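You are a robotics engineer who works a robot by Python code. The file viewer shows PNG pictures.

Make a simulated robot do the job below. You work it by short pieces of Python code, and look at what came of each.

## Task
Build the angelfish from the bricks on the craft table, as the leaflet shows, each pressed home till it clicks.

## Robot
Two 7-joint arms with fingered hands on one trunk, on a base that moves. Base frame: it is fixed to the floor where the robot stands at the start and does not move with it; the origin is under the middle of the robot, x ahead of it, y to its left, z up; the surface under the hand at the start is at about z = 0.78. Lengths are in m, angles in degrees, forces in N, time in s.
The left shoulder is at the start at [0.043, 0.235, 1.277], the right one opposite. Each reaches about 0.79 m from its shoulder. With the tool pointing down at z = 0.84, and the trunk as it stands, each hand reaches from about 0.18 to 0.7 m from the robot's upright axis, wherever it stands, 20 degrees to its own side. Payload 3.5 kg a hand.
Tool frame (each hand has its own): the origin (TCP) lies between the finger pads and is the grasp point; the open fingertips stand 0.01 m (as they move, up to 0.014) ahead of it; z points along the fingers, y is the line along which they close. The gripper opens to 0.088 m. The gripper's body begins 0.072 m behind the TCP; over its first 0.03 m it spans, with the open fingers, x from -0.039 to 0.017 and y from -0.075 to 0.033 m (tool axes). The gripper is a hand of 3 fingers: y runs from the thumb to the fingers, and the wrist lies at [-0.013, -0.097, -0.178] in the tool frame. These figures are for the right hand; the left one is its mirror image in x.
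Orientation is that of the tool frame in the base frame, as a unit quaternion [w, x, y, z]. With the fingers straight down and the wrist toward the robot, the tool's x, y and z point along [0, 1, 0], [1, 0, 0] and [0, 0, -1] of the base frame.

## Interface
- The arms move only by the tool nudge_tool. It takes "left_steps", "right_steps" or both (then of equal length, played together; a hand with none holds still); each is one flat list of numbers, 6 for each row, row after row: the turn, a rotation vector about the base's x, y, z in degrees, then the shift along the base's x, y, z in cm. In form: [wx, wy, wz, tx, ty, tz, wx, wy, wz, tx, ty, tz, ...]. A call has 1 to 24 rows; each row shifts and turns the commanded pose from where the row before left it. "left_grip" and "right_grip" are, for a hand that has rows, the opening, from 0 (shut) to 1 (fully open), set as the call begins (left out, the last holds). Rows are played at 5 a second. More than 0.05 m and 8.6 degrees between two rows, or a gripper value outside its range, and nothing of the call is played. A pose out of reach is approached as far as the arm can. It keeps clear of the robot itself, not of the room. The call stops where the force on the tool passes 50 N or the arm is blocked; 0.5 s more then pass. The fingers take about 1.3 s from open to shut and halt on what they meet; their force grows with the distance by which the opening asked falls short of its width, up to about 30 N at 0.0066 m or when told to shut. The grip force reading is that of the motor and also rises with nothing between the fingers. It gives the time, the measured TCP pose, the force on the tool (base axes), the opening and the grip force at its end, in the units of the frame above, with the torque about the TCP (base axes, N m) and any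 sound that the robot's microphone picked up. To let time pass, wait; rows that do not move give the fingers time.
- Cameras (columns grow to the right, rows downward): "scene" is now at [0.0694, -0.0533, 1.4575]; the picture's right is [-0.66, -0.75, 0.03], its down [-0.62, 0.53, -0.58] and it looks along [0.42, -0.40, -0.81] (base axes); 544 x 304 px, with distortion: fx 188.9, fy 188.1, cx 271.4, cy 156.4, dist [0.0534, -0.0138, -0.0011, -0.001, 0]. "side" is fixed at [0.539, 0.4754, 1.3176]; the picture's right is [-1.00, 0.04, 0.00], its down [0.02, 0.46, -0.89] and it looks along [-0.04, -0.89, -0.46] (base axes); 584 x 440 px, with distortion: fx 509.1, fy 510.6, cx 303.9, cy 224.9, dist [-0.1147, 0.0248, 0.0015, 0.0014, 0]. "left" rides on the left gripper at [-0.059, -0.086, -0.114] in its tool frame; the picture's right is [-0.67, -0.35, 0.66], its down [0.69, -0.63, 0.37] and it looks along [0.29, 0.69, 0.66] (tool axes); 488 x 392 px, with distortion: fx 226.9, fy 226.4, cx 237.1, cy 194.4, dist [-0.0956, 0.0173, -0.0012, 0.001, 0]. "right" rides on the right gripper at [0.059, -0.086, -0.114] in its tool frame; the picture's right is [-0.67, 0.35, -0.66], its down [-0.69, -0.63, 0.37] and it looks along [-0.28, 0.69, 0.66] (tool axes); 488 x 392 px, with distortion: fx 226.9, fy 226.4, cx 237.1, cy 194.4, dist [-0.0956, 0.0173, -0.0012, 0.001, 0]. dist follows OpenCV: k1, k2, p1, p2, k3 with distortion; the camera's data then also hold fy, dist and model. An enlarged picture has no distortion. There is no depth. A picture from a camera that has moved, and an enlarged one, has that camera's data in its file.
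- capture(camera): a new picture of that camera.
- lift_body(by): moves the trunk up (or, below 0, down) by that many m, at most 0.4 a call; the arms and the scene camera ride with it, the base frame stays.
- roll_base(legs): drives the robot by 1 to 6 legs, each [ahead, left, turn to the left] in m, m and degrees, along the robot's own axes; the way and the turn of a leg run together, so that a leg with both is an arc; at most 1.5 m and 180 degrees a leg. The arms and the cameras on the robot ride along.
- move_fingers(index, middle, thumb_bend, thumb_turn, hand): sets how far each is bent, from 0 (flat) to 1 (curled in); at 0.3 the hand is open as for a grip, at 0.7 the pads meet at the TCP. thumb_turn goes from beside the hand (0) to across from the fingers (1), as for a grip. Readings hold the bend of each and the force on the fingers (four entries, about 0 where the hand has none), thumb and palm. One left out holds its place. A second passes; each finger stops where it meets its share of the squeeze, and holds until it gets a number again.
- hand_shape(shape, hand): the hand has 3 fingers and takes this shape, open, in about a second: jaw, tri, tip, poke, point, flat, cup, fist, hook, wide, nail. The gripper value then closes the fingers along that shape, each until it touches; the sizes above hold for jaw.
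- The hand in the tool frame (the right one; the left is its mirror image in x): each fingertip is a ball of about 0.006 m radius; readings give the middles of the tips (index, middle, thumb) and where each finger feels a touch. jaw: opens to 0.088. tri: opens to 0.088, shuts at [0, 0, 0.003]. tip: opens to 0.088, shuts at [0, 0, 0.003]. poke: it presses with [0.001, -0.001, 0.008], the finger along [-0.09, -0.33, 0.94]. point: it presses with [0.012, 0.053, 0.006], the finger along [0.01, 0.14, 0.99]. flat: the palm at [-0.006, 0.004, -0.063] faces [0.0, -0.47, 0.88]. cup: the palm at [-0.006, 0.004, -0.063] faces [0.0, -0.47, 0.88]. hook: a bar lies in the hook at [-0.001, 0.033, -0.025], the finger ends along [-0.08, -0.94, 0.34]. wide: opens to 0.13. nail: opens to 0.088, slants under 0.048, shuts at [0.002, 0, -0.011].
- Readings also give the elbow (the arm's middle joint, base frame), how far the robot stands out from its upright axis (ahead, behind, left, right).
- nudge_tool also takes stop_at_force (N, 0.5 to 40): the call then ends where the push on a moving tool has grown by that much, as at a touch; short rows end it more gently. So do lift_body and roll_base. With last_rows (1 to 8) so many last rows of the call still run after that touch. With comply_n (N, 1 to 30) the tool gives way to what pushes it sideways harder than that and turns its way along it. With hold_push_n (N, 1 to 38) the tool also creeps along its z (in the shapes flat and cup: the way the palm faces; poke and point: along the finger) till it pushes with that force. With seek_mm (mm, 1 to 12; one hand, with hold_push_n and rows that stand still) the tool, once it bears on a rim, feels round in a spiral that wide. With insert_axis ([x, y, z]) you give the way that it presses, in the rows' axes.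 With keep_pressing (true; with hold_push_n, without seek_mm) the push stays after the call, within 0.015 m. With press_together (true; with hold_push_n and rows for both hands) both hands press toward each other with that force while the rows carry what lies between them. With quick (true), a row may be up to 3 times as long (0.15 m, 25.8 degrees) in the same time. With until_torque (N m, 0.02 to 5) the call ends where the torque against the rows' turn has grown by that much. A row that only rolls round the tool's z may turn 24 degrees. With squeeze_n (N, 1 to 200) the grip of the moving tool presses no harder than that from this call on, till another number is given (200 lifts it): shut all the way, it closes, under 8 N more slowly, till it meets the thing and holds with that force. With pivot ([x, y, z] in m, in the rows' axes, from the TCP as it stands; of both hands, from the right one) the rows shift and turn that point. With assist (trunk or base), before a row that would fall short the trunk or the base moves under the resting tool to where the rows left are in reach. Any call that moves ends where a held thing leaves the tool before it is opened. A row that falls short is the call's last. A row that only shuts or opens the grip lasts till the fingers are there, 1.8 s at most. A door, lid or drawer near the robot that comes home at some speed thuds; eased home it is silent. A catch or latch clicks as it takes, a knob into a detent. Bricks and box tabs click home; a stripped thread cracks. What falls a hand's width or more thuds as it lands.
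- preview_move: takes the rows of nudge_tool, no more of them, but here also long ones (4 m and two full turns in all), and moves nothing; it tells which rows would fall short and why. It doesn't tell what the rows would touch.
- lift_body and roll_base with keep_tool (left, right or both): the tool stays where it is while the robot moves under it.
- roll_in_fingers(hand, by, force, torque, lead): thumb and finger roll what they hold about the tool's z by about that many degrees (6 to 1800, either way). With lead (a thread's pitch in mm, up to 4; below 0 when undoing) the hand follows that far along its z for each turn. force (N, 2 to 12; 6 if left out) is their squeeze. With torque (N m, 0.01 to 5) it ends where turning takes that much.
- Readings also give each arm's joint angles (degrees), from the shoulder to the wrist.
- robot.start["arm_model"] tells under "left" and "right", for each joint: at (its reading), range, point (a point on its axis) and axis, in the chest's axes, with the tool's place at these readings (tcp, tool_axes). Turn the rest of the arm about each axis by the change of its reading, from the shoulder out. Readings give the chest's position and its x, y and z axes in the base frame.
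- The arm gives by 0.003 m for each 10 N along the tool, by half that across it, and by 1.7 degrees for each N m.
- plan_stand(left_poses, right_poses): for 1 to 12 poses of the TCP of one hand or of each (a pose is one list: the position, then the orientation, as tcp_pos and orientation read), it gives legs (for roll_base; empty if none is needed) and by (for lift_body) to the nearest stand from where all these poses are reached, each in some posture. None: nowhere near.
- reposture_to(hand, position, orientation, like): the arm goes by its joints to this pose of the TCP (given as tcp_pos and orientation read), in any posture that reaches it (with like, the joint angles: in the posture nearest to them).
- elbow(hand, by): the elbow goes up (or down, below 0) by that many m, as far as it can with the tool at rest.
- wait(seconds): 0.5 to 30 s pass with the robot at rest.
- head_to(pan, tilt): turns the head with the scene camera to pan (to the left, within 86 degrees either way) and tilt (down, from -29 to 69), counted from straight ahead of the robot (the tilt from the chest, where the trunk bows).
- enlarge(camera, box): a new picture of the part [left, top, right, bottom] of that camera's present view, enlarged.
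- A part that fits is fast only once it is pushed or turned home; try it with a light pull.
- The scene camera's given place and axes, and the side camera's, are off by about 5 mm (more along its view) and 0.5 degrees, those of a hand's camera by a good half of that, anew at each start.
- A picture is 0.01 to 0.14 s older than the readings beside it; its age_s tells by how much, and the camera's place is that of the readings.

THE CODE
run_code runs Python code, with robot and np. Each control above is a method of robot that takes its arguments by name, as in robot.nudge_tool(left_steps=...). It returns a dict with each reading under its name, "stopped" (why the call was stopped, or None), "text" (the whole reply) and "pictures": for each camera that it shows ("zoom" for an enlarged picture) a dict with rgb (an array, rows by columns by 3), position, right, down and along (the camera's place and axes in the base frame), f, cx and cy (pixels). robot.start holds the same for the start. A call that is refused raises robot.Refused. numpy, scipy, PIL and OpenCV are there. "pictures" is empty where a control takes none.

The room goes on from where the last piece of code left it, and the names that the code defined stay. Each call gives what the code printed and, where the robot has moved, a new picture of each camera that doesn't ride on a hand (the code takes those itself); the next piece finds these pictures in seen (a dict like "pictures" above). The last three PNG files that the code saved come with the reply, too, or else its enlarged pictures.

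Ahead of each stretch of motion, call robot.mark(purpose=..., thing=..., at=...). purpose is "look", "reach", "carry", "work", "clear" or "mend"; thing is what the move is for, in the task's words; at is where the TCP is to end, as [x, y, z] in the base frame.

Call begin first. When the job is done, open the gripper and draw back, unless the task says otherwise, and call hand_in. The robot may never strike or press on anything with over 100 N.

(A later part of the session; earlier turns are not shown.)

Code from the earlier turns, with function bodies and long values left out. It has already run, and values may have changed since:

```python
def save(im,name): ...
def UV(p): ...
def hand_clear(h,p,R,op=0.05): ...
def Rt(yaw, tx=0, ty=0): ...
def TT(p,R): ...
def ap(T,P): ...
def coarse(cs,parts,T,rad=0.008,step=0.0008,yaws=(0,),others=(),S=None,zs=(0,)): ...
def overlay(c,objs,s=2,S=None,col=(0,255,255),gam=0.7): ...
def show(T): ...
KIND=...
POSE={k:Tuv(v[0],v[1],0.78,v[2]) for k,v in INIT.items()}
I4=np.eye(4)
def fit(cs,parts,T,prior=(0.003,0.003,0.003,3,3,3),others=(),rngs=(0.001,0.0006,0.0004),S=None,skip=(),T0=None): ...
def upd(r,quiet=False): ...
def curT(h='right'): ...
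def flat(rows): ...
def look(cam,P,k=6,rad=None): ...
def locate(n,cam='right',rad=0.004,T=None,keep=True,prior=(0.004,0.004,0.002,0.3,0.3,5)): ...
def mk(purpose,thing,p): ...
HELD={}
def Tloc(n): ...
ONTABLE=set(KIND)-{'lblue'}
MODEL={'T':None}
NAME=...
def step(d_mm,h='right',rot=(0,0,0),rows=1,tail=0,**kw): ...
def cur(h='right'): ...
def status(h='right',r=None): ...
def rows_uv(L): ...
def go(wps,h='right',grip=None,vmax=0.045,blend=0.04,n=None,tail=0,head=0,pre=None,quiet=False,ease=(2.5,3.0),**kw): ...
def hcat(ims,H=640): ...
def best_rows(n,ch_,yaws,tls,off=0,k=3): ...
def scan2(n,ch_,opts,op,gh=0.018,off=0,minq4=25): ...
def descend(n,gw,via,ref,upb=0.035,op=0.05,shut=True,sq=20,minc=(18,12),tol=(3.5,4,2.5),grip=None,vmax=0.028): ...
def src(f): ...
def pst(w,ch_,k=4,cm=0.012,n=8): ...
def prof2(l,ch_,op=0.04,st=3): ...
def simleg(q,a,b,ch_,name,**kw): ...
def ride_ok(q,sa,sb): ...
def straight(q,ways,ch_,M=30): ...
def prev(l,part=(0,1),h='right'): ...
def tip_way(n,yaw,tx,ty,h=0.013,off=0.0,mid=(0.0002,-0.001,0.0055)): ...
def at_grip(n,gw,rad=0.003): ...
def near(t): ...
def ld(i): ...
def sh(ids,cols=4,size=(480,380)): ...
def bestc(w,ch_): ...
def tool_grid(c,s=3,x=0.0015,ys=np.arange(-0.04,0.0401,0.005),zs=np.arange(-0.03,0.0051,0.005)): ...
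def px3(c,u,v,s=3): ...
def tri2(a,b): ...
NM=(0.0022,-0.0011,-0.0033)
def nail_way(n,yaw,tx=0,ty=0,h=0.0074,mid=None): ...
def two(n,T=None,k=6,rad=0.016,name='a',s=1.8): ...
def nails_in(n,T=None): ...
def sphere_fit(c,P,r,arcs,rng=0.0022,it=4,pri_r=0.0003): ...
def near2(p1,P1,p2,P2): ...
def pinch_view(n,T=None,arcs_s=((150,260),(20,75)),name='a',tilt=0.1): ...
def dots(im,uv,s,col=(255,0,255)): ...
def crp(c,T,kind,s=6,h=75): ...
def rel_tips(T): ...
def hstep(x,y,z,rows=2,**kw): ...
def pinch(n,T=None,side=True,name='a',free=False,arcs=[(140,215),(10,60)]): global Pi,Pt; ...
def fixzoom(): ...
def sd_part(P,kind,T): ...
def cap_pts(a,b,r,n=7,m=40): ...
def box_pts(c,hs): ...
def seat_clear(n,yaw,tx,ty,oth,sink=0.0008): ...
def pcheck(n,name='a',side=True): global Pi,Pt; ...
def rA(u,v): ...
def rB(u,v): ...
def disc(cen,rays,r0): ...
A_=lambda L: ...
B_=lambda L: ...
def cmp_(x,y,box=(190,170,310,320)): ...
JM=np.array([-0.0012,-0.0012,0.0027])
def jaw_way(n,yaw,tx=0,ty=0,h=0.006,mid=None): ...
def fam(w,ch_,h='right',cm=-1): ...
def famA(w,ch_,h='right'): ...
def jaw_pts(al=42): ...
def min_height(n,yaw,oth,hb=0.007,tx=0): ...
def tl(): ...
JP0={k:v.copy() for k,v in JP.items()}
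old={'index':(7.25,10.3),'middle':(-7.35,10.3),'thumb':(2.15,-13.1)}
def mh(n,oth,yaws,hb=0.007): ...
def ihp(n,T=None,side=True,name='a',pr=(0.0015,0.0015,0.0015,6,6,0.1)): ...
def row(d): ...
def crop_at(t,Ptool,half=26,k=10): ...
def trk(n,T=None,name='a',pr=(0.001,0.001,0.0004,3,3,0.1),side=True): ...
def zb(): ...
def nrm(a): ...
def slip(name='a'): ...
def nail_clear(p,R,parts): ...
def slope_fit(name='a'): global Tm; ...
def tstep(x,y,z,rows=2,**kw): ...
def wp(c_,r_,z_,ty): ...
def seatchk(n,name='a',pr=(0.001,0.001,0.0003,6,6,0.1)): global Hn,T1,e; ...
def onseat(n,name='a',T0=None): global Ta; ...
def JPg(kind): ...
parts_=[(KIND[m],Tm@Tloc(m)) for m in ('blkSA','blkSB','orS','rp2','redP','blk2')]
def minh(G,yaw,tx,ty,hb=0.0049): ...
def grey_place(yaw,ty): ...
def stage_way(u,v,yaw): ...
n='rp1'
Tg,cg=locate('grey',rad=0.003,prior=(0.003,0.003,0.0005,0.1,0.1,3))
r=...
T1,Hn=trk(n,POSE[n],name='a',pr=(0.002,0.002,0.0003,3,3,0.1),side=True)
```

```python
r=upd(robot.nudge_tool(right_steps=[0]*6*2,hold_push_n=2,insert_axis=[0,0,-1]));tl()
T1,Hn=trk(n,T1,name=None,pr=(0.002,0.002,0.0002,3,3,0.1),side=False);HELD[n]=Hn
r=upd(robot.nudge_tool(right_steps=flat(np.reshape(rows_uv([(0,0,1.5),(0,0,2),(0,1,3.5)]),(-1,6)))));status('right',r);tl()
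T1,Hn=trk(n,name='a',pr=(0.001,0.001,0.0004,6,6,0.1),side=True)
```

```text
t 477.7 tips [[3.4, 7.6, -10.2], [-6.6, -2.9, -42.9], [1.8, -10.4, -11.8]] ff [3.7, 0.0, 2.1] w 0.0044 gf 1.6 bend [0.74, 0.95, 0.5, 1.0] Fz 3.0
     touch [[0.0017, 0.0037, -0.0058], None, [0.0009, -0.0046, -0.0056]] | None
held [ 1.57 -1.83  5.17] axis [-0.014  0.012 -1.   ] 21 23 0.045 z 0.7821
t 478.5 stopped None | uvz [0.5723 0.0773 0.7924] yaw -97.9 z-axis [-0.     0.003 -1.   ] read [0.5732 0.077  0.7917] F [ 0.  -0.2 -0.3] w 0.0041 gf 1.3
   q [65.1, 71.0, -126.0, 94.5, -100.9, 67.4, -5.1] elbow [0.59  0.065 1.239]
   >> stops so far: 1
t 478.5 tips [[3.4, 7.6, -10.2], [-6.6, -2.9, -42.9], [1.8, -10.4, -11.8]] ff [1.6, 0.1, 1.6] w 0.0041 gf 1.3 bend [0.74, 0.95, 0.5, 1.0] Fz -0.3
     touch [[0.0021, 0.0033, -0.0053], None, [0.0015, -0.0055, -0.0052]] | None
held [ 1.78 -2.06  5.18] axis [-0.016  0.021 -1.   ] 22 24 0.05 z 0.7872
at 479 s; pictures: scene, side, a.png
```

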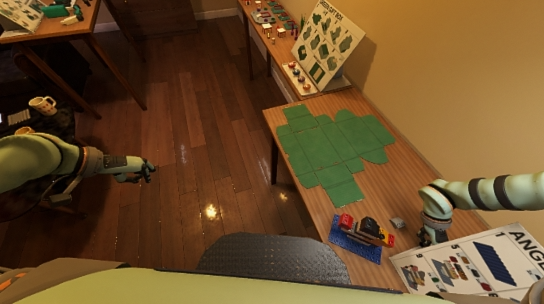

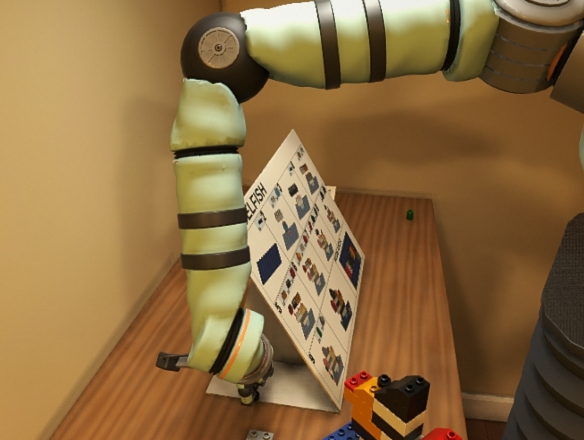

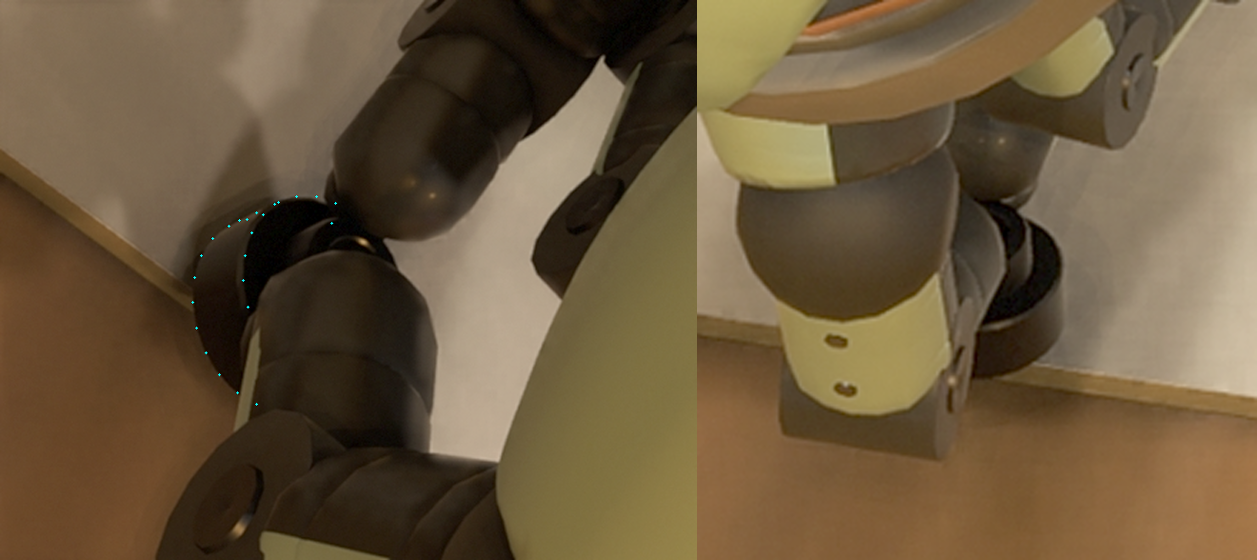

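```python
HELD[n]=Hn;POSE['grey']=Tg;ONTABLE.discard(n)
Pb=ap(Tg,[-0.008,0,0.02346]);R=cur()[1];pe=Pb+[0,0,0.0035]-R@HELD[n][:3,3];p0=cur()[0];mk('mend',NAME[n],pe)
def fr(f,z): return (np.r_[p0[:2]+f*(pe[:2]-p0[:2]),z],R)
r=go([fr(0.3,p0[2]+0.006),fr(0.72,pe[2]+0.0025),fr(1,pe[2])],n=8,blend=0.008);tl()
T1,Hn=trk(n,name='a',pr=(0.001,0.001,0.0004,6,6,0.1),side=False)
Tg,cg=locate('grey',rad=0.003,prior=(0.003,0.003,0.0005,0.1,0.1,3));print('plate in grey',(ap(np.linalg.inv(Tg),T1[:3,3])*1000).round(2))
save(overlay(cg,[(KIND['grey'],Tg),(KIND[n],T1)],1.6),'b')
```

```text
t 480.4 stopped None | uvz [0.5479 0.1502 0.8144] yaw -98.0 z-axis [-0.004  0.002 -1.   ] read [0.5496 0.1498 0.8128] F [ 1.2 -0.2 -0.2] w 0.0041 gf 2.3
   q [70.7, 65.0, -123.1, 93.3, -98.3, 75.3, -4.4] elbow [0.579 0.108 1.241]
   >> stops so far: 1
   rows 8 err mm [0.1 0.2 2.4] deg [-0.06  0.22 -0.07]
t 480.4 tips [[3.4, 7.6, -10.2], [-6.6, -2.9, -42.9], [1.8, -10.4, -11.8]] ff [1.6, 0.0, 1.5] w 0.0041 gf 2.3 bend [0.74, 0.95, 0.5, 1.0] Fz -0.2
     touch [[0.0016, 0.0038, -0.005], None, [0.001, -0.0051, -0.005]] | None
held [ 1.57 -2.47  5.2 ] axis [ 0.018  0.053 -0.998] 20 25 0.082 z 0.8092
grey right u 0.5496 v 0.1602 z 0.7801 yaw 87.33 tilt(0.04,0.02) | d mm [-0.6  0.4  0.2] {'n': 149, 'nvis': 167, 'med_mm': 0.084, 'sd': array([0.15, 0.13, 0.31, 0.1 , 0.1 , 0.25])}
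plate in grey [-7.76 -0.5  29.17]
at 480 s; pictures: scene, side, a.png, b.png
```

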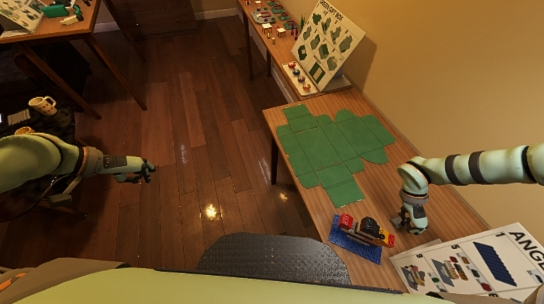

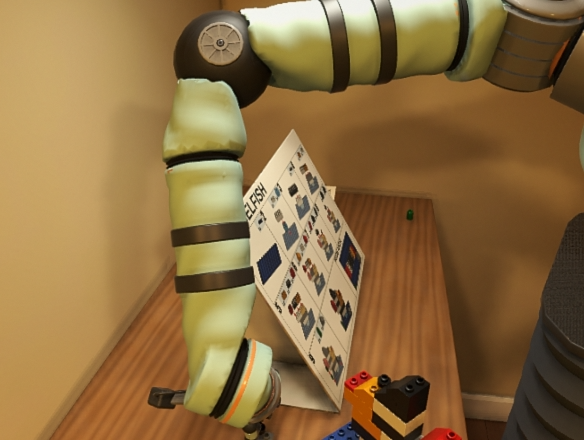

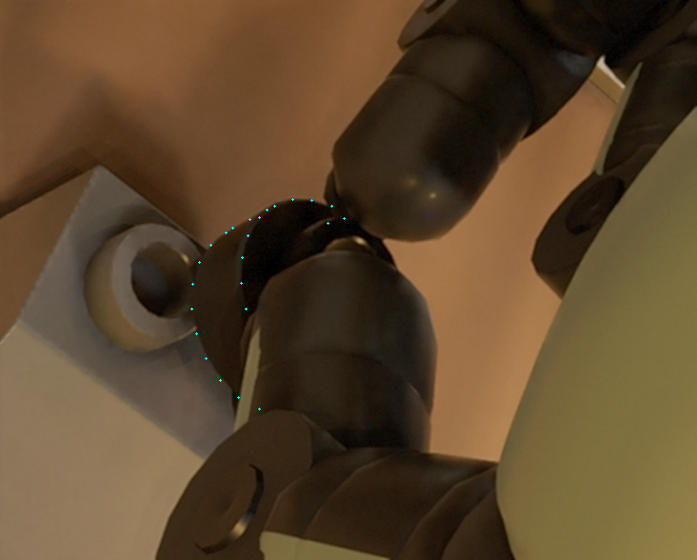

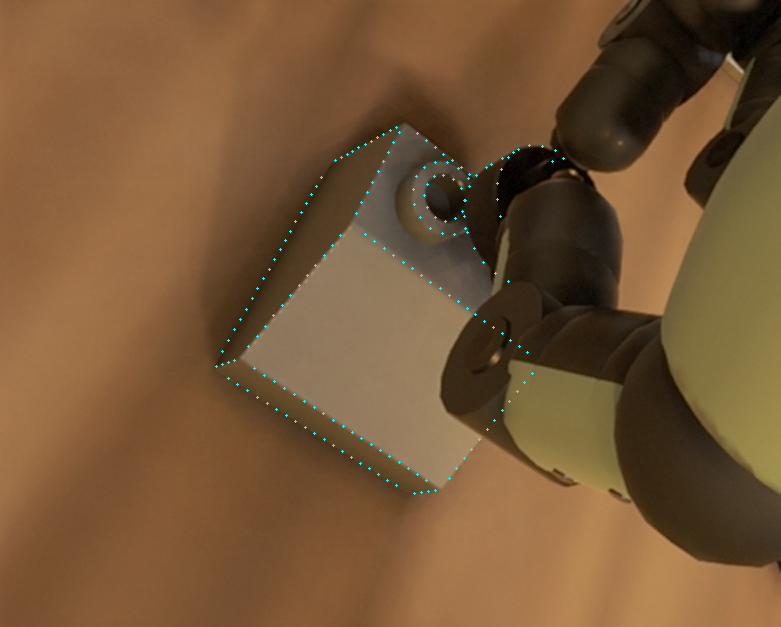

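```python
HELD[n]=Hn;POSE['grey']=Tg
r=step([0,0,-6.2],rows=2);tl()
T1,Hn=trk(n,name='a',pr=(0.001,0.001,0.0004,6,6,0.1),side=False)
Tg,cg=locate('grey',rad=0.002,prior=(0.003,0.003,0.0005,0.1,0.1,3));print('plate in grey',(ap(np.linalg.inv(Tg),T1[:3,3])*1000).round(2))
```

```text
t 481.1 stopped None | uvz [0.5478 0.1494 0.8089] yaw -98.0 z-axis [-0.002 -0.    -1.   ] read [0.5483 0.1491 0.8075] F [-0.9 -0.3  2.2] w 0.0046 gf 2.0
   q [69.9, 64.1, -122.8, 92.1, -98.1, 75.0, -4.6] elbow [0.577 0.109 1.236]
   >> stops so far: 1
t 481.1 tips [[3.4, 7.6, -10.2], [-6.6, -2.9, -42.9], [1.8, -10.4, -11.8]] ff [3.1, 0.0, 2.3] w 0.0046 gf 2.0 bend [0.74, 0.95, 0.5, 1.0] Fz 2.2
     touch [[0.0014, 0.0046, -0.0055], None, [0.001, -0.0041, -0.0057]] | None
held [ 1.84 -2.06  5.19] axis [-0.023  0.042 -0.999] 20 24 0.114 z 0.8038
grey right u 0.5497 v 0.1587 z 0.7804 yaw 87.34 tilt(0.05,0.02) | d mm [ 0.1 -1.5  0.3] {'n': 142, 'nvis': 161, 'med_mm': 0.072, 'sd': array([0.16, 0.14, 0.32, 0.1 , 0.1 , 0.25])}
plate in grey [-7.55 -0.52 23.4 ]
at 481 s; pictures: scene, side, a.png
```

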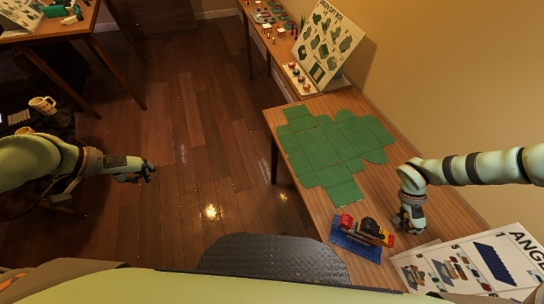

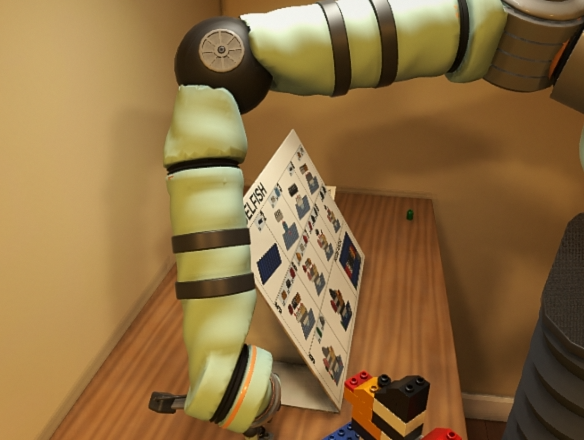

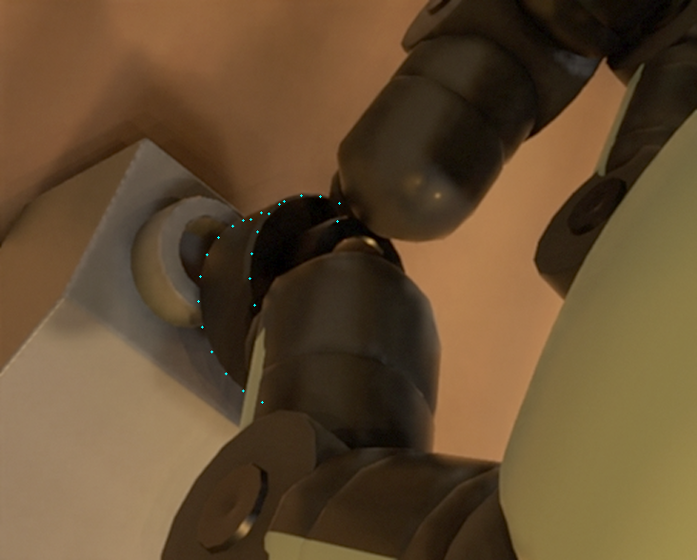

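```python
POSE['grey']=Tg;POSE[n]=TT(T1[:3,3],np.eye(3));ONTABLE.add(n)
mk('clear',NAME[n],cur()[0]+[0,0,0.03])
r=upd(robot.nudge_tool(right_steps=flat(np.reshape(rows_uv([(0,0,0.8),(0,0,2.2),(0,0,12),(0,0,14)]),(-1,6))),right_grip=0.14,squeeze_n=10));status('right',r)
p,R=cur();print('open hand',(hand_clear('right',p,R,0.088).min()*1000).round(1))
T,c=locate(n,rad=0.003,prior=(0.003,0.003,0.0003,2,2,0.1))
Tg,cg=locate('grey',rad=0.002,prior=(0.003,0.003,0.0005,0.1,0.1,3));print('plate in grey',(ap(np.linalg.inv(Tg),T[:3,3])*1000).round(2))
save(overlay(cg,[(KIND['grey'],Tg),(KIND[n],T)],1.6),'a')
```

```text
t 482.9 stopped None | uvz [0.5484 0.1481 0.8359] yaw -97.9 z-axis [-0.002  0.004 -1.   ] read [0.5499 0.1503 0.8352] F [ 0.2 -0.8 -0.4] w 0.0124 gf 0.2
   q [73.9, 68.0, -123.7, 97.3, -99.2, 77.3, -4.3] elbow [0.581 0.1   1.261]
   >> stops so far: 1
open hand 13.8
rp1 right u 0.5503 v 0.1517 z 0.8037 yaw 9.40 tilt(-0.28,-0.18) | d mm [ 0.5  0.5 -0.1] {'n': 71, 'nvis': 72, 'med_mm': 0.087, 'sd': array([0.23, 0.21, 0.29, 0.98, 0.99, 0.1 ])}
grey right u 0.5498 v 0.1586 z 0.7798 yaw 87.33 tilt(0.04,0.02) | d mm [ 0.2 -0.1 -0.6] {'n': 174, 'nvis': 212, 'med_mm': 0.113, 'sd': array([0.14, 0.13, 0.31, 0.1 , 0.1 , 0.24])}
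plate in grey [-6.94 -0.78 23.94]
at 483 s; pictures: scene, side, a.png
```

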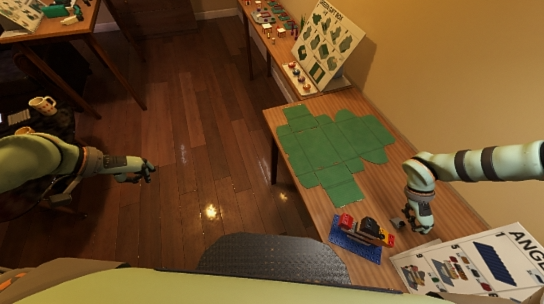

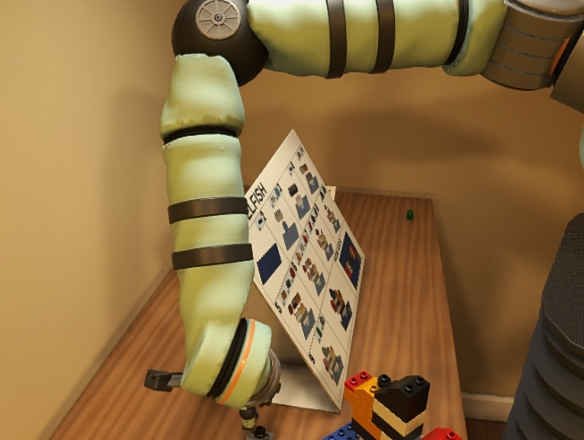

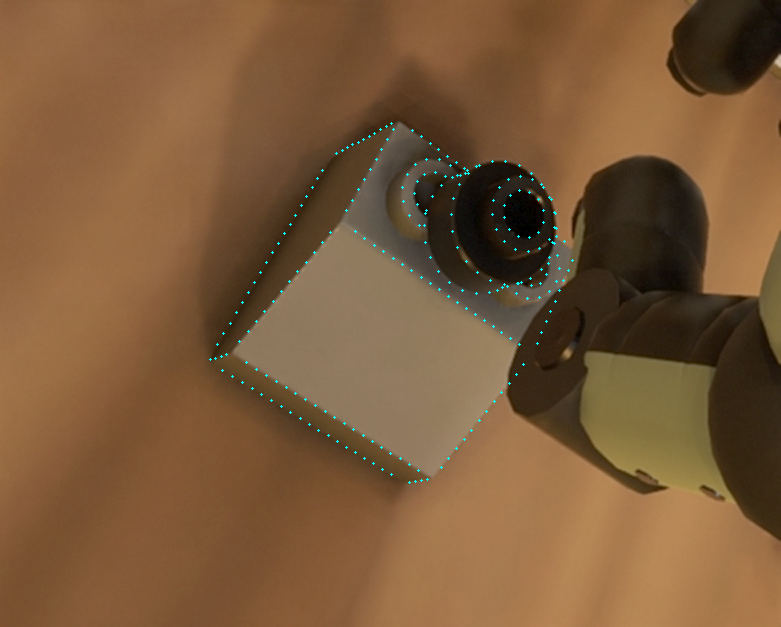

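```python
import inspect
names=['go','run_leg','step','hstep','tstep','setgrip','align2','finish','press','dax','unload2','descend','grasp_way','jaw_way','nail_way','place_way','held_from','grey_place','roll_to','opt_leg','pleg','prof2','prev','plan_to','bestc','hand_clear','minh','JPg','nail_clear','snap','look','locate','inhand','check','at_grip','ihp','trk','seatchk','onseat','model_fit','fit','coarse','overlay','hcat','save','cur','curT','curq','status','tl','mk','mark_leg','heard','done','Rt','toway','fromway','wnow','TT','ap','Tuv','Tloc','mrow_','mrows','rows_uv','flat','upd','chest','stand_now','load_pts','sd_part','wrench']
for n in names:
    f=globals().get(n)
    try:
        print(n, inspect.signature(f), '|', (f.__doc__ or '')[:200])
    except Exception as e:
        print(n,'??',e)
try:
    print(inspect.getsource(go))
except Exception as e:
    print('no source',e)
status()
```

```text
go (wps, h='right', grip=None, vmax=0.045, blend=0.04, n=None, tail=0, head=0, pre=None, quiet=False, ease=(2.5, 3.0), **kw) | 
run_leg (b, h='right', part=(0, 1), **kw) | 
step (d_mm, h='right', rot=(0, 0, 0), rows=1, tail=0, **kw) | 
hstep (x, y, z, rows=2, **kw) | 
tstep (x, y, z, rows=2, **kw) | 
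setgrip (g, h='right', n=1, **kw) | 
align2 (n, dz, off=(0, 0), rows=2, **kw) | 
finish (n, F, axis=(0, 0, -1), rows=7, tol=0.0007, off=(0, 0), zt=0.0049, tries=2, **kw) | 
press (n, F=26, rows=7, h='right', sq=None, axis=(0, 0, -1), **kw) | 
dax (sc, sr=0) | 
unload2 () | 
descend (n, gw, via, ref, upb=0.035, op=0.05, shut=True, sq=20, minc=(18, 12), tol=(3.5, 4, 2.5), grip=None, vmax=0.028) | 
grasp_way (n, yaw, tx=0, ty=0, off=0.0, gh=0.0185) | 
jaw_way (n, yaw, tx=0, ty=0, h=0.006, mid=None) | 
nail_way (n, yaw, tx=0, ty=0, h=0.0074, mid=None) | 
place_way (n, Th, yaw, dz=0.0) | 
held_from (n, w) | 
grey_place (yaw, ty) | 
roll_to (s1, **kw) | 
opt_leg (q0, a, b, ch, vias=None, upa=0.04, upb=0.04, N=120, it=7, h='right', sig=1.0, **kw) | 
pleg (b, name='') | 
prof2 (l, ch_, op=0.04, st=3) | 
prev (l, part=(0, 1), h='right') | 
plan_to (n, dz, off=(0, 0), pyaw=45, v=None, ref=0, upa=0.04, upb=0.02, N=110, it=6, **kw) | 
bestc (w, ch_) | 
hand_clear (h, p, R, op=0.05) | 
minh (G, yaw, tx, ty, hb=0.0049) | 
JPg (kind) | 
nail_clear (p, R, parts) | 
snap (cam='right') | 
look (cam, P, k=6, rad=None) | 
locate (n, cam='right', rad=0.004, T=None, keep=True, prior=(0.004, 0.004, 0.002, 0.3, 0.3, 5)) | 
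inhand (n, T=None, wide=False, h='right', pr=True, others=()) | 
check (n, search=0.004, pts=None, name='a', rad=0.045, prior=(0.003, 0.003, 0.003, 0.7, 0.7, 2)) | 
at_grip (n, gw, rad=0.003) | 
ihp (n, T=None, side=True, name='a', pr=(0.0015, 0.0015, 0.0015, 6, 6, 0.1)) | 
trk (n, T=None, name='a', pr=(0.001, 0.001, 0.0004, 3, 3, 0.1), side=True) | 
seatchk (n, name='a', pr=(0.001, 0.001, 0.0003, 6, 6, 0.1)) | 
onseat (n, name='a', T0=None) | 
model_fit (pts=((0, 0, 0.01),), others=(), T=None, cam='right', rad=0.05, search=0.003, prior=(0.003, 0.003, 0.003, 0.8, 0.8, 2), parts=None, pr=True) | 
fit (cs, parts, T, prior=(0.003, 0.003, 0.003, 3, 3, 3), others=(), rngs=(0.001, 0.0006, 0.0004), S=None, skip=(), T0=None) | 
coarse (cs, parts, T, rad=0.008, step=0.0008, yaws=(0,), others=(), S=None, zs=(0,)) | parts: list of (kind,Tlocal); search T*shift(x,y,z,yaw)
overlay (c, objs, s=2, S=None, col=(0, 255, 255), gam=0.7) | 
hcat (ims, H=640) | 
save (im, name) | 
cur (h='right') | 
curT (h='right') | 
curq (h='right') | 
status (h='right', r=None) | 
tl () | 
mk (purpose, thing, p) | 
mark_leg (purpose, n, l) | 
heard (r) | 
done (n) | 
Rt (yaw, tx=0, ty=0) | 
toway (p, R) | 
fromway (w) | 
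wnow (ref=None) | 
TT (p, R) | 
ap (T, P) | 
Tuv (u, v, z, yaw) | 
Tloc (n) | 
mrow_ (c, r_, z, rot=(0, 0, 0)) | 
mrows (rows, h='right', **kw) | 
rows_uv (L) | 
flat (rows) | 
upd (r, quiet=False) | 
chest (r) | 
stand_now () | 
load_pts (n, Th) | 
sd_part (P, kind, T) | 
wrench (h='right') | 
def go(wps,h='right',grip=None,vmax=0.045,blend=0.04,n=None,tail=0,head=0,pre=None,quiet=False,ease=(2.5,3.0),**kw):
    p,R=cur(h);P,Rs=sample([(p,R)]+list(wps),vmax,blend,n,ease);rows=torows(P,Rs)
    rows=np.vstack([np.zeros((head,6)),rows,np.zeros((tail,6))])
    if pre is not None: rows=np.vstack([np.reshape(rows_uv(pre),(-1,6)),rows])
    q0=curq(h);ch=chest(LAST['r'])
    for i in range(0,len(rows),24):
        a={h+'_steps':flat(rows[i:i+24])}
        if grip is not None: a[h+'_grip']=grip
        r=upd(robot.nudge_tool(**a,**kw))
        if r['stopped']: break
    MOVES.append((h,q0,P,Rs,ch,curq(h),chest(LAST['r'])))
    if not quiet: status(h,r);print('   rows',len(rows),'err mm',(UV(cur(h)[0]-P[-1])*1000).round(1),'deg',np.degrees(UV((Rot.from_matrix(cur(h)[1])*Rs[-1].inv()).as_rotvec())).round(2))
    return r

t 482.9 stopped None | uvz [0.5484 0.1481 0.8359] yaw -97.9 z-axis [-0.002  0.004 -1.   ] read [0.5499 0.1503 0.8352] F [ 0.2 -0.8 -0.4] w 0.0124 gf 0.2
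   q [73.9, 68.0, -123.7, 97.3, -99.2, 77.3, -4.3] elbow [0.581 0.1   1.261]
at 483 s; pictures: none, as the robot has not moved
```

```python
Ts=MODEL['T']@Tloc('rp1');print(UV(Ts[:3,3]))
c1=look('right',T[:3,3],rad=0.03);c2=look('side',Ts[:3,3],k=4);c3=look('side',T[:3,3],k=6)
save(hcat([overlay(c1,[(KIND['rp1'],T)],1.5),overlay(c2,[],1.5),overlay(c3,[],1.5)],560),'a')
```

```text
[0.4163 0.153  0.9011]
at 483 s; pictures: none, as the robot has not moved
```

View /tmp/a.png

```text
The path /tmp/a.png does not exist. Please provide a valid path.
```

```python
import os,glob
print(os.getcwd(),sorted(glob.glob('*.png'))[:10])
print(JM,NM,old)
for k,v in JP0.items(): print(k,v.shape,(v.min(0)*1000).round(1),(v.max(0)*1000).round(1))
save(hcat([overlay(c1,[(KIND['rp1'],T)],1.5),overlay(c2,[],1.5),overlay(c3,[],1.5)],560),'b')
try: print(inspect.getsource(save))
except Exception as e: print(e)
```

```text
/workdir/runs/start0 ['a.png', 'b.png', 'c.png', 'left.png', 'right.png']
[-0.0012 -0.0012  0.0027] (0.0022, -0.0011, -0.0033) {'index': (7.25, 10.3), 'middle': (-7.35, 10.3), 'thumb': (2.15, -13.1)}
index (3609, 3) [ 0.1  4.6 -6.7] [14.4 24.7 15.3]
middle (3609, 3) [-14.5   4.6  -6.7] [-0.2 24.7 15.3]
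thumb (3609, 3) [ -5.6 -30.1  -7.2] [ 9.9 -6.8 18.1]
at 483 s; pictures: none, as the robot has not moved
```

View /workdir/runs/start0/b.png

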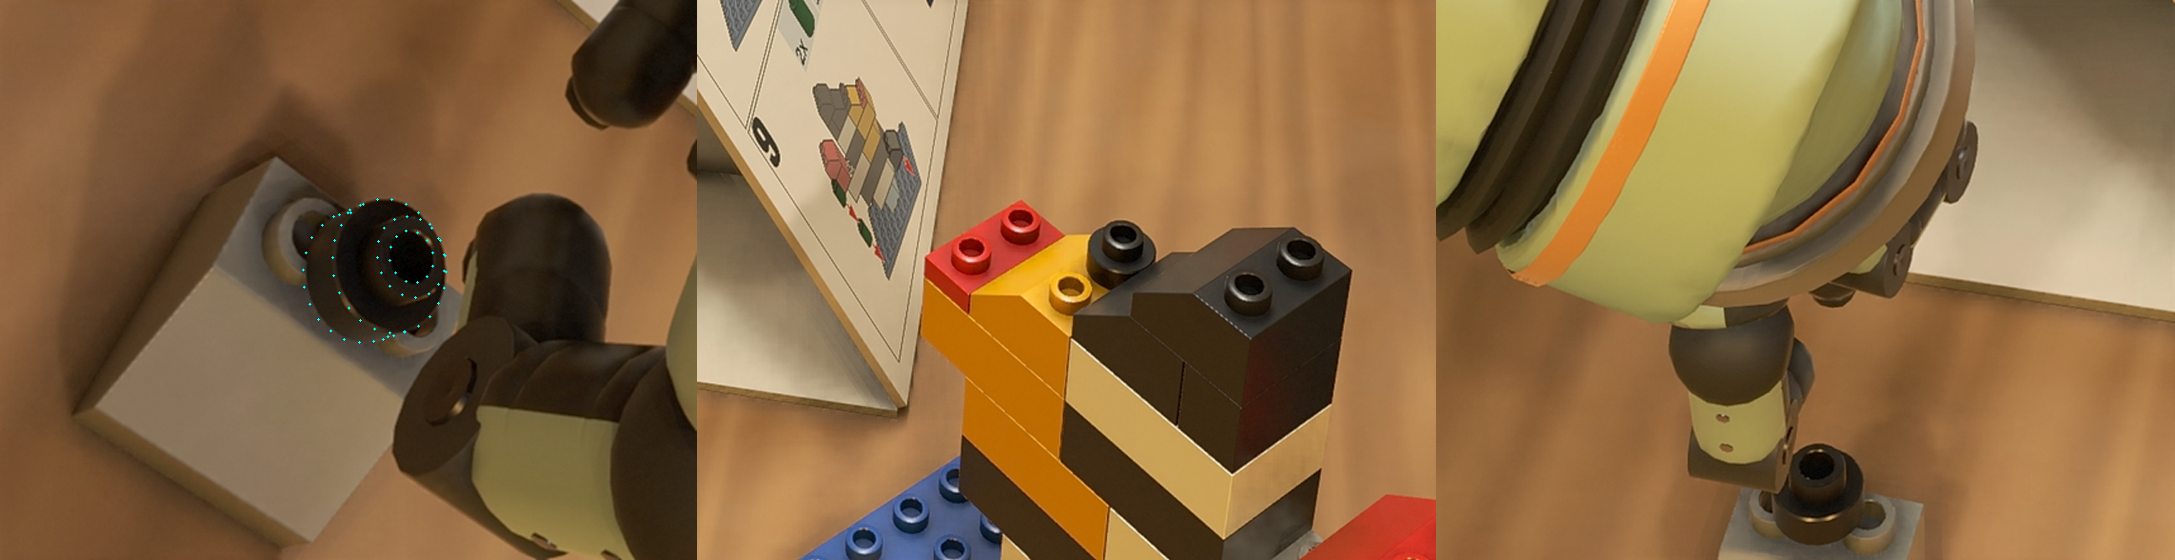

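```python
Tt=MODEL['T']@Tloc('rp1')
print([ (k,(ap(np.linalg.inv(Tt),t_[:3,3])*1000).round(1).tolist()) for k,t_ in parts_[:6]])
Gs=JPg('sym')
for yaw in range(196,320,8):
    print(yaw,[ (minh(Gs,yaw,tx,ty)) for tx,ty in ((0,0),(-4,-4))])
```

```text
[(('slope', 2, 2), [-24.0, -8.0, 0.0]), (('slope', 2, 2), [-40.0, -8.0, 19.2]), (('slope', 2, 2), [8.0, -8.0, -19.2]), (('rplate', 1, 1), [0.0, -16.0, 0.0]), (('plate', 2, 1), [32.0, -8.0, -19.2]), (('brick', 2, 1), [-48.0, -8.0, 0.0])]
196 [(array([12.8, 14.8,  2.1]), 9.1), (array([12.7, 13.2,  2.1]), 11.3)]
204 [(array([12.8, 14. ,  2.1]), 9.7), (array([12.7, 12.4,  2.1]), 12.0)]
212 [(array([12.8, 12.8,  2.1]), 10.3), (array([12.4, 11.3,  2.1]), 13.1)]
220 [(array([12.8, 11.7,  2.1]), 11.9), (array([12.3, 10.2,  2.1]), 14.5)]
228 [(array([ 8.6, 12.8,  2.1]), 13.7), (array([ 8. , 11.7,  2.1]), 15.6)]
236 [(array([ 8.6, 12.8,  2.1]), 15.5), (array([ 8. , 11.7,  2.1]), 17.3)]
244 [(array([ 3. , 12.8,  2.1]), 17.5), (array([ 2.1, 11.7,  2.1]), 16.3)]
252 [(array([ 2.1, 12.8,  2.1]), 16.1), (array([ 2.1, 11.7,  2.1]), 14.7)]
260 [(array([ 2.1, 12.8,  5.2]), 14.9), (array([ 2.1, 11.4,  5.7]), 13.0)]
268 [(array([ 2.1, 12.8,  7.9]), 13.7), (array([ 2.1, 11.4,  8.6]), 11.6)]
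276 [(array([ 2.1, 12.8,  9.5]), 12.6), (array([ 2.1, 11.3, 10.2]), 10.1)]
284 [(array([ 2.1, 10.6, 11.6]), 10.7), (array([ 2.1,  9.2, 15.8]), 12.5)]
292 [(array([ 2.1,  9.2, 15.5]), 13.0), (array([ 2.1,  7.9, 16.5]), 12.0)]
300 [(array([ 2.1,  6.4, 17.2]), 13.7), (array([ 2.1,  5. , 19.3]), 13.4)]
308 [(array([ 2.1,  4. , 18.3]), 14.1), (array([ 2.1,  2.7, 20. ]), 13.3)]
316 [(array([ 2.1,  2.1, 18.7]), 14.2), (array([ 2.1,  2.1, 20. ]), 12.8)]
at 483 s; pictures: none, as the robot has not moved
```

```python
POSE['rp1']=TT(T[:3,3],np.eye(3))
print(UV(POSE['rp1'][:3,3]))
PH=np.array([-0.0003,-0.0012,0.0100])
def deep_way(yaw,dz=0):
    R=Rt(yaw);return POSE['rp1'][:3,3]+[0,0,dz]-R@PH,R
tg=deep_way(270,0.001);print(UV(tg[0]))
mk('reach',NAME['rp1'],tg[0])
r=upd(robot.hand_shape(shape='jaw',hand='right'))
r=go([deep_way(270,0.012),tg],n=9,grip=0.25,blend=0.005);tl()
T,c=ihp('rp1',POSE['rp1'],pr=(0.002,0.002,0.002,2,2,0.1))
```

```text
[0.5503 0.1517 0.8037]
[0.5506 0.1505 0.8147]
t 486.4 stopped None | uvz [0.5494 0.1508 0.8151] yaw -90.1 z-axis [-0.003 -0.    -1.   ] read [0.5501 0.1503 0.8143] F [0.2 0.1 0.1] w 0.0235 gf 0.0
   q [72.3, 64.1, -125.0, 95.5, -103.1, 75.5, -6.3] elbow [0.575 0.114 1.245]
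   >> stops so far: 1
   rows 9 err mm [-1.3  0.4  0.5] deg [-0.    0.18 -0.1 ]
t 486.4 tips [[5.1, 15.2, 2.5], [-9.1, 16.9, 2.5], [-0.2, -17.5, 1.7]] ff [0.0, 0.0, 0.0] w 0.0235 gf 0.0 bend [0.61, 0.6, 0.59, 1.0] Fz 0.1
     touch [[0.0014, 0.0046, -0.0055], None, [0.001, -0.0041, -0.0057]] | None
held [ 0.54 -1.71 12.24] stud [ 0.45 -1.7   1.64] axis [-0.008  0.001 -1.   ] 50 51 0.086
at 486 s; pictures: scene, side
```

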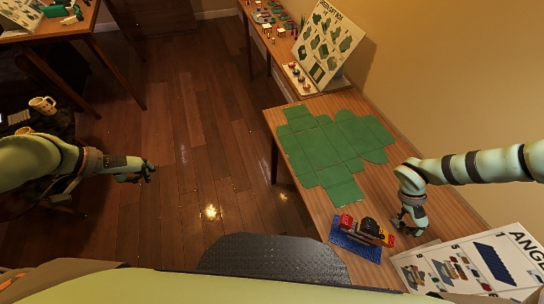

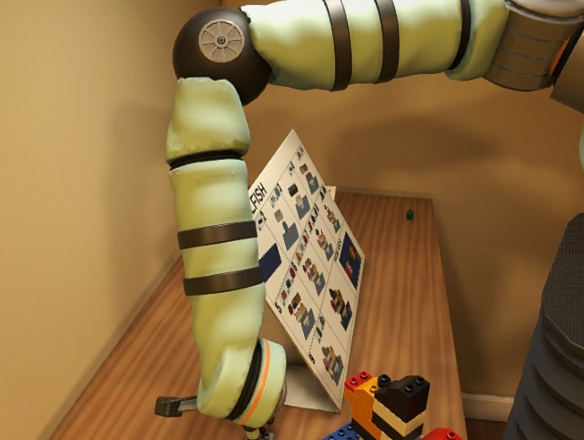

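View /workdir/runs/start0/a.png

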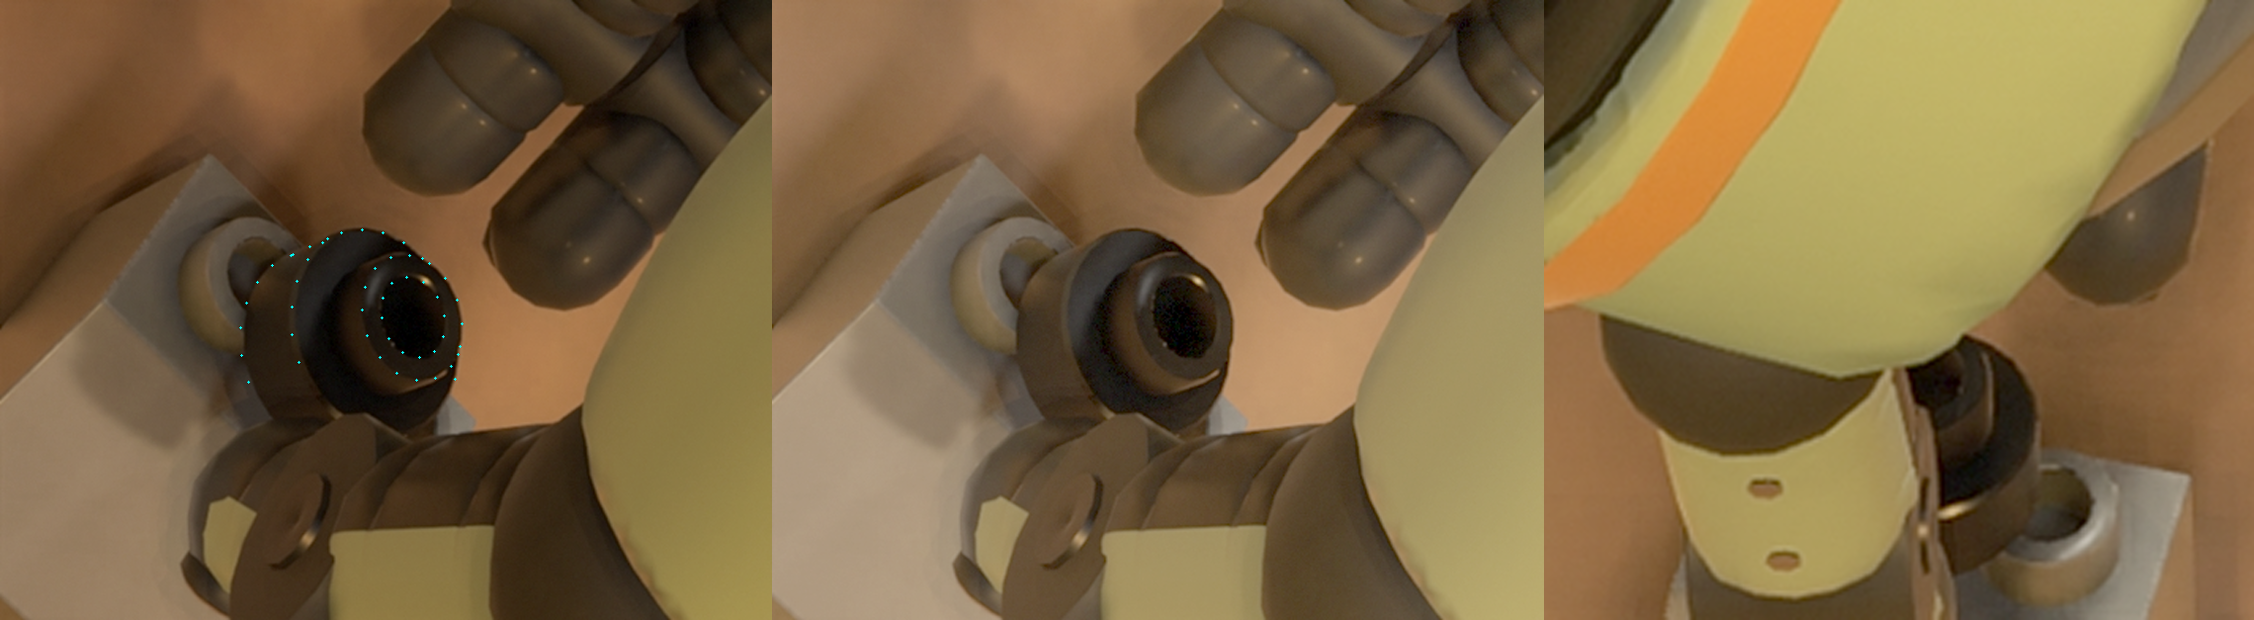

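```python
def on_grey(pr=True):
    global Tg,T
    c=look('right',ap(Tg,[0,0,0.018]),rad=0.03)
    T1,s=coarse([c],[(KIND['grey'],I4)],Tg,rad=0.002,step=0.0005,others=[(KIND['rp1'],T)])
    T1,info=fit([c],[(KIND['grey'],I4)],T1,prior=(0.002,0.002,0.002,0.3,0.3,2),others=[(KIND['rp1'],T)])
    print('grey',UV(T1[:3,3]).round(4),info['n'],info['nvis'],info['med_mm']);Tg=T1
    T0=T.copy();zt=Tg[2,3]+0.0192+0.00426;d=T0[:3,3]-c['position'];T0[:3,3]+=d*(zt-T0[2,3])/d[2];T0[:3,:3]=np.eye(3)
    c2=look('right',ap(T0,[0,0,0.008]),rad=0.017)
    T,info=fit([c2],[(KIND['rp1'],I4)],T0,prior=(0.001,0.001,0.0002,1,1,0.1),rngs=(0.0008,0.0006,0.0004,0.0003))
    print('plate',UV(T[:3,3]).round(4),'in tool',(ap(np.linalg.inv(curT()),T[:3,3])*1000).round(2),info['n'],info['nvis'],info['med_mm'])
    save(overlay(c,[(KIND['grey'],Tg),(KIND['rp1'],T)],2),'a')
print(UV(Tg[:3,3]),(ap(np.linalg.inv(curT()),POSE['rp1'][:3,3])*1000).round(2))
on_grey()
```

```text
[0.5498 0.1586 0.7798] [ 0.99 -0.84 11.45]
grey [0.5498 0.1599 0.7795] 131 136 0.091
plate [0.5499 0.1526 0.803 ] in tool [ 0.62 -1.8  12.14] 49 51 0.078
at 486 s; pictures: a.png
```

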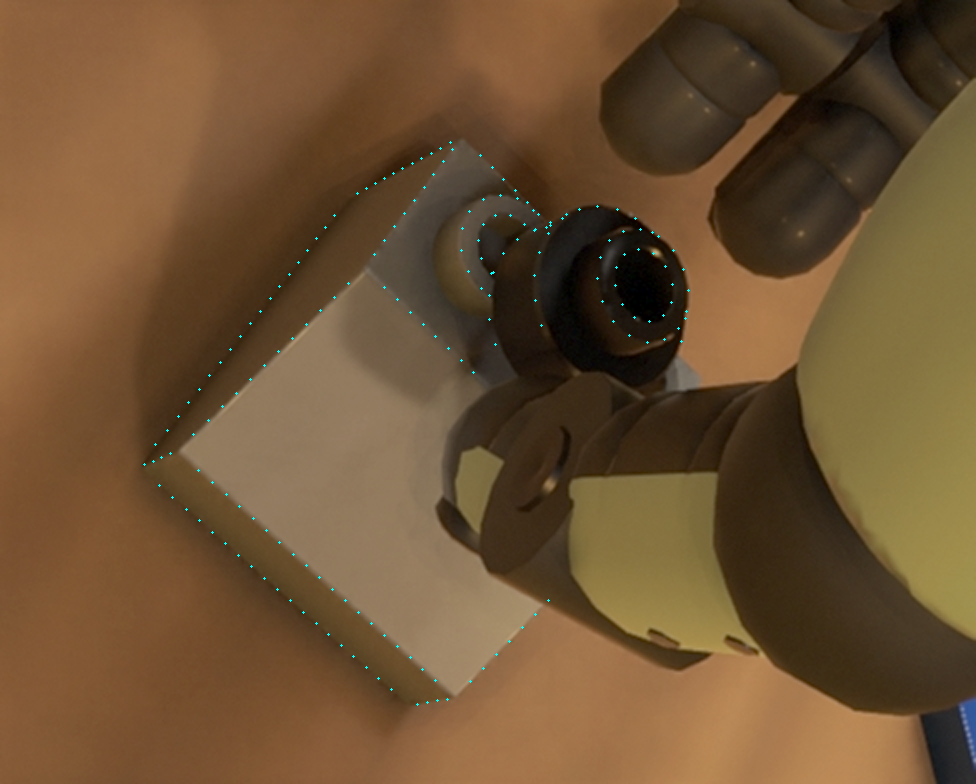

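```python
mk('reach',NAME['rp1'],ap(curT(),[0.002,-0.001,0.0027]))
r=tstep(2.0,-0.9,2.7,rows=2,right_grip=0.21);tl();on_grey()
```

```text
t 487.2 stopped None | uvz [0.5512 0.1525 0.8115] yaw -90.0 z-axis [-0.004  0.    -1.   ] read [0.5523 0.1522 0.8113] F [-0.6  0.6 -1.1] w 0.0191 gf 0.0
   q [71.9, 63.6, -124.8, 94.3, -102.8, 75.5, -7.0] elbow [0.577 0.115 1.243]
   >> stops so far: 1
t 487.2 tips [[4.5, 13.6, 2.9], [-9.7, 15.5, 2.7], [-0.1, -12.0, 0.7]] ff [0.0, 0.0, 0.0] w 0.0191 gf 0.0 bend [0.64, 0.63, 0.62, 1.0] Fz -1.1
     touch [[0.0014, 0.0046, -0.0055], None, [0.001, -0.0041, -0.0057]] | None
grey [0.5491 0.16   0.7789] 130 134 0.095
plate [0.5495 0.1523 0.8024] in tool [-1.64  0.17  9.08] 28 38 0.115
at 487 s; pictures: scene, side, a.png
```

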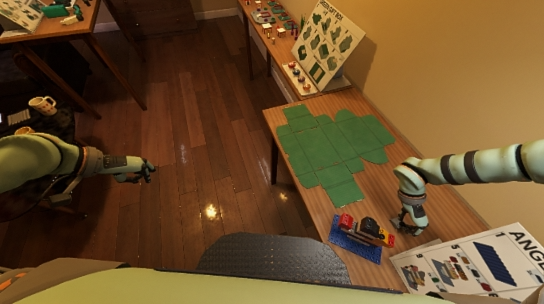

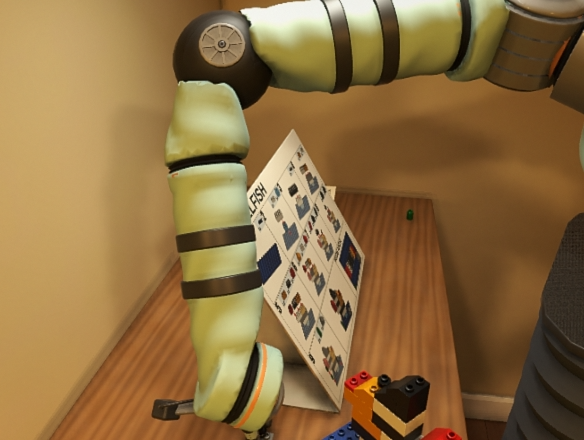

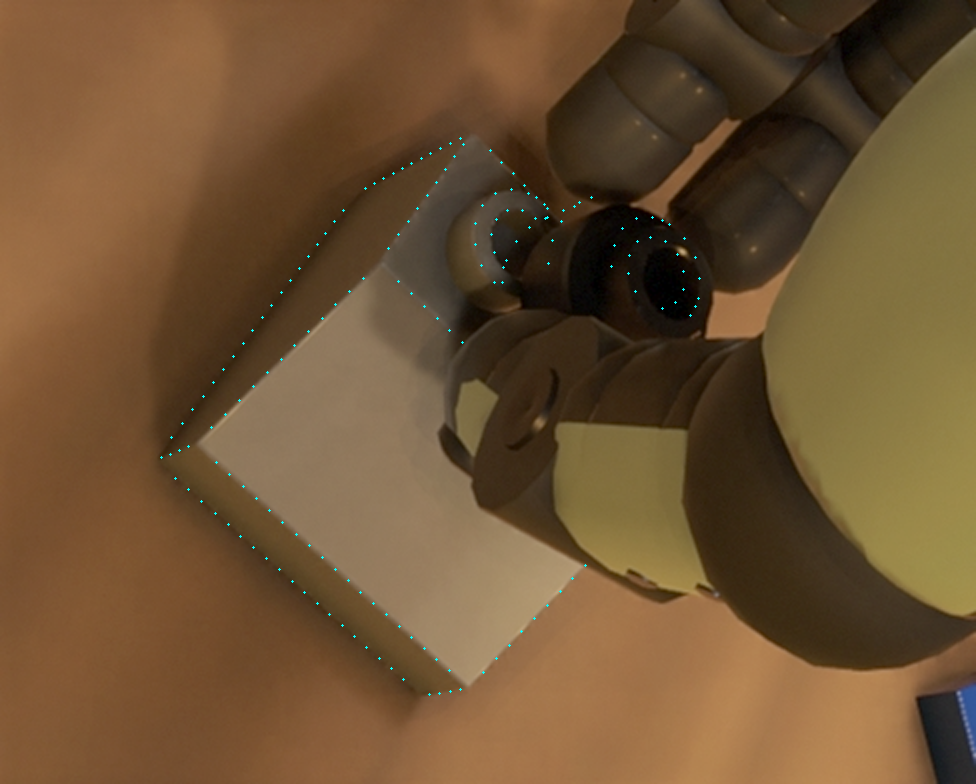

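```python
T2,c=ihp('rp1',T,pr=(0.002,0.002,0.0005,5,5,0.1));print(UV(T2[:3,3]),(ap(np.linalg.inv(Tg),T2[:3,3])*1000).round(1))
```

```text
held [-3.29  0.42  9.12] stud [-3.36  0.5  -1.48] axis [-0.006  0.008 -1.   ] 35 35 0.07
[0.5478 0.1521 0.8024] [-8.   0.9 23.4]
at 487 s; pictures: none, as the robot has not moved
```

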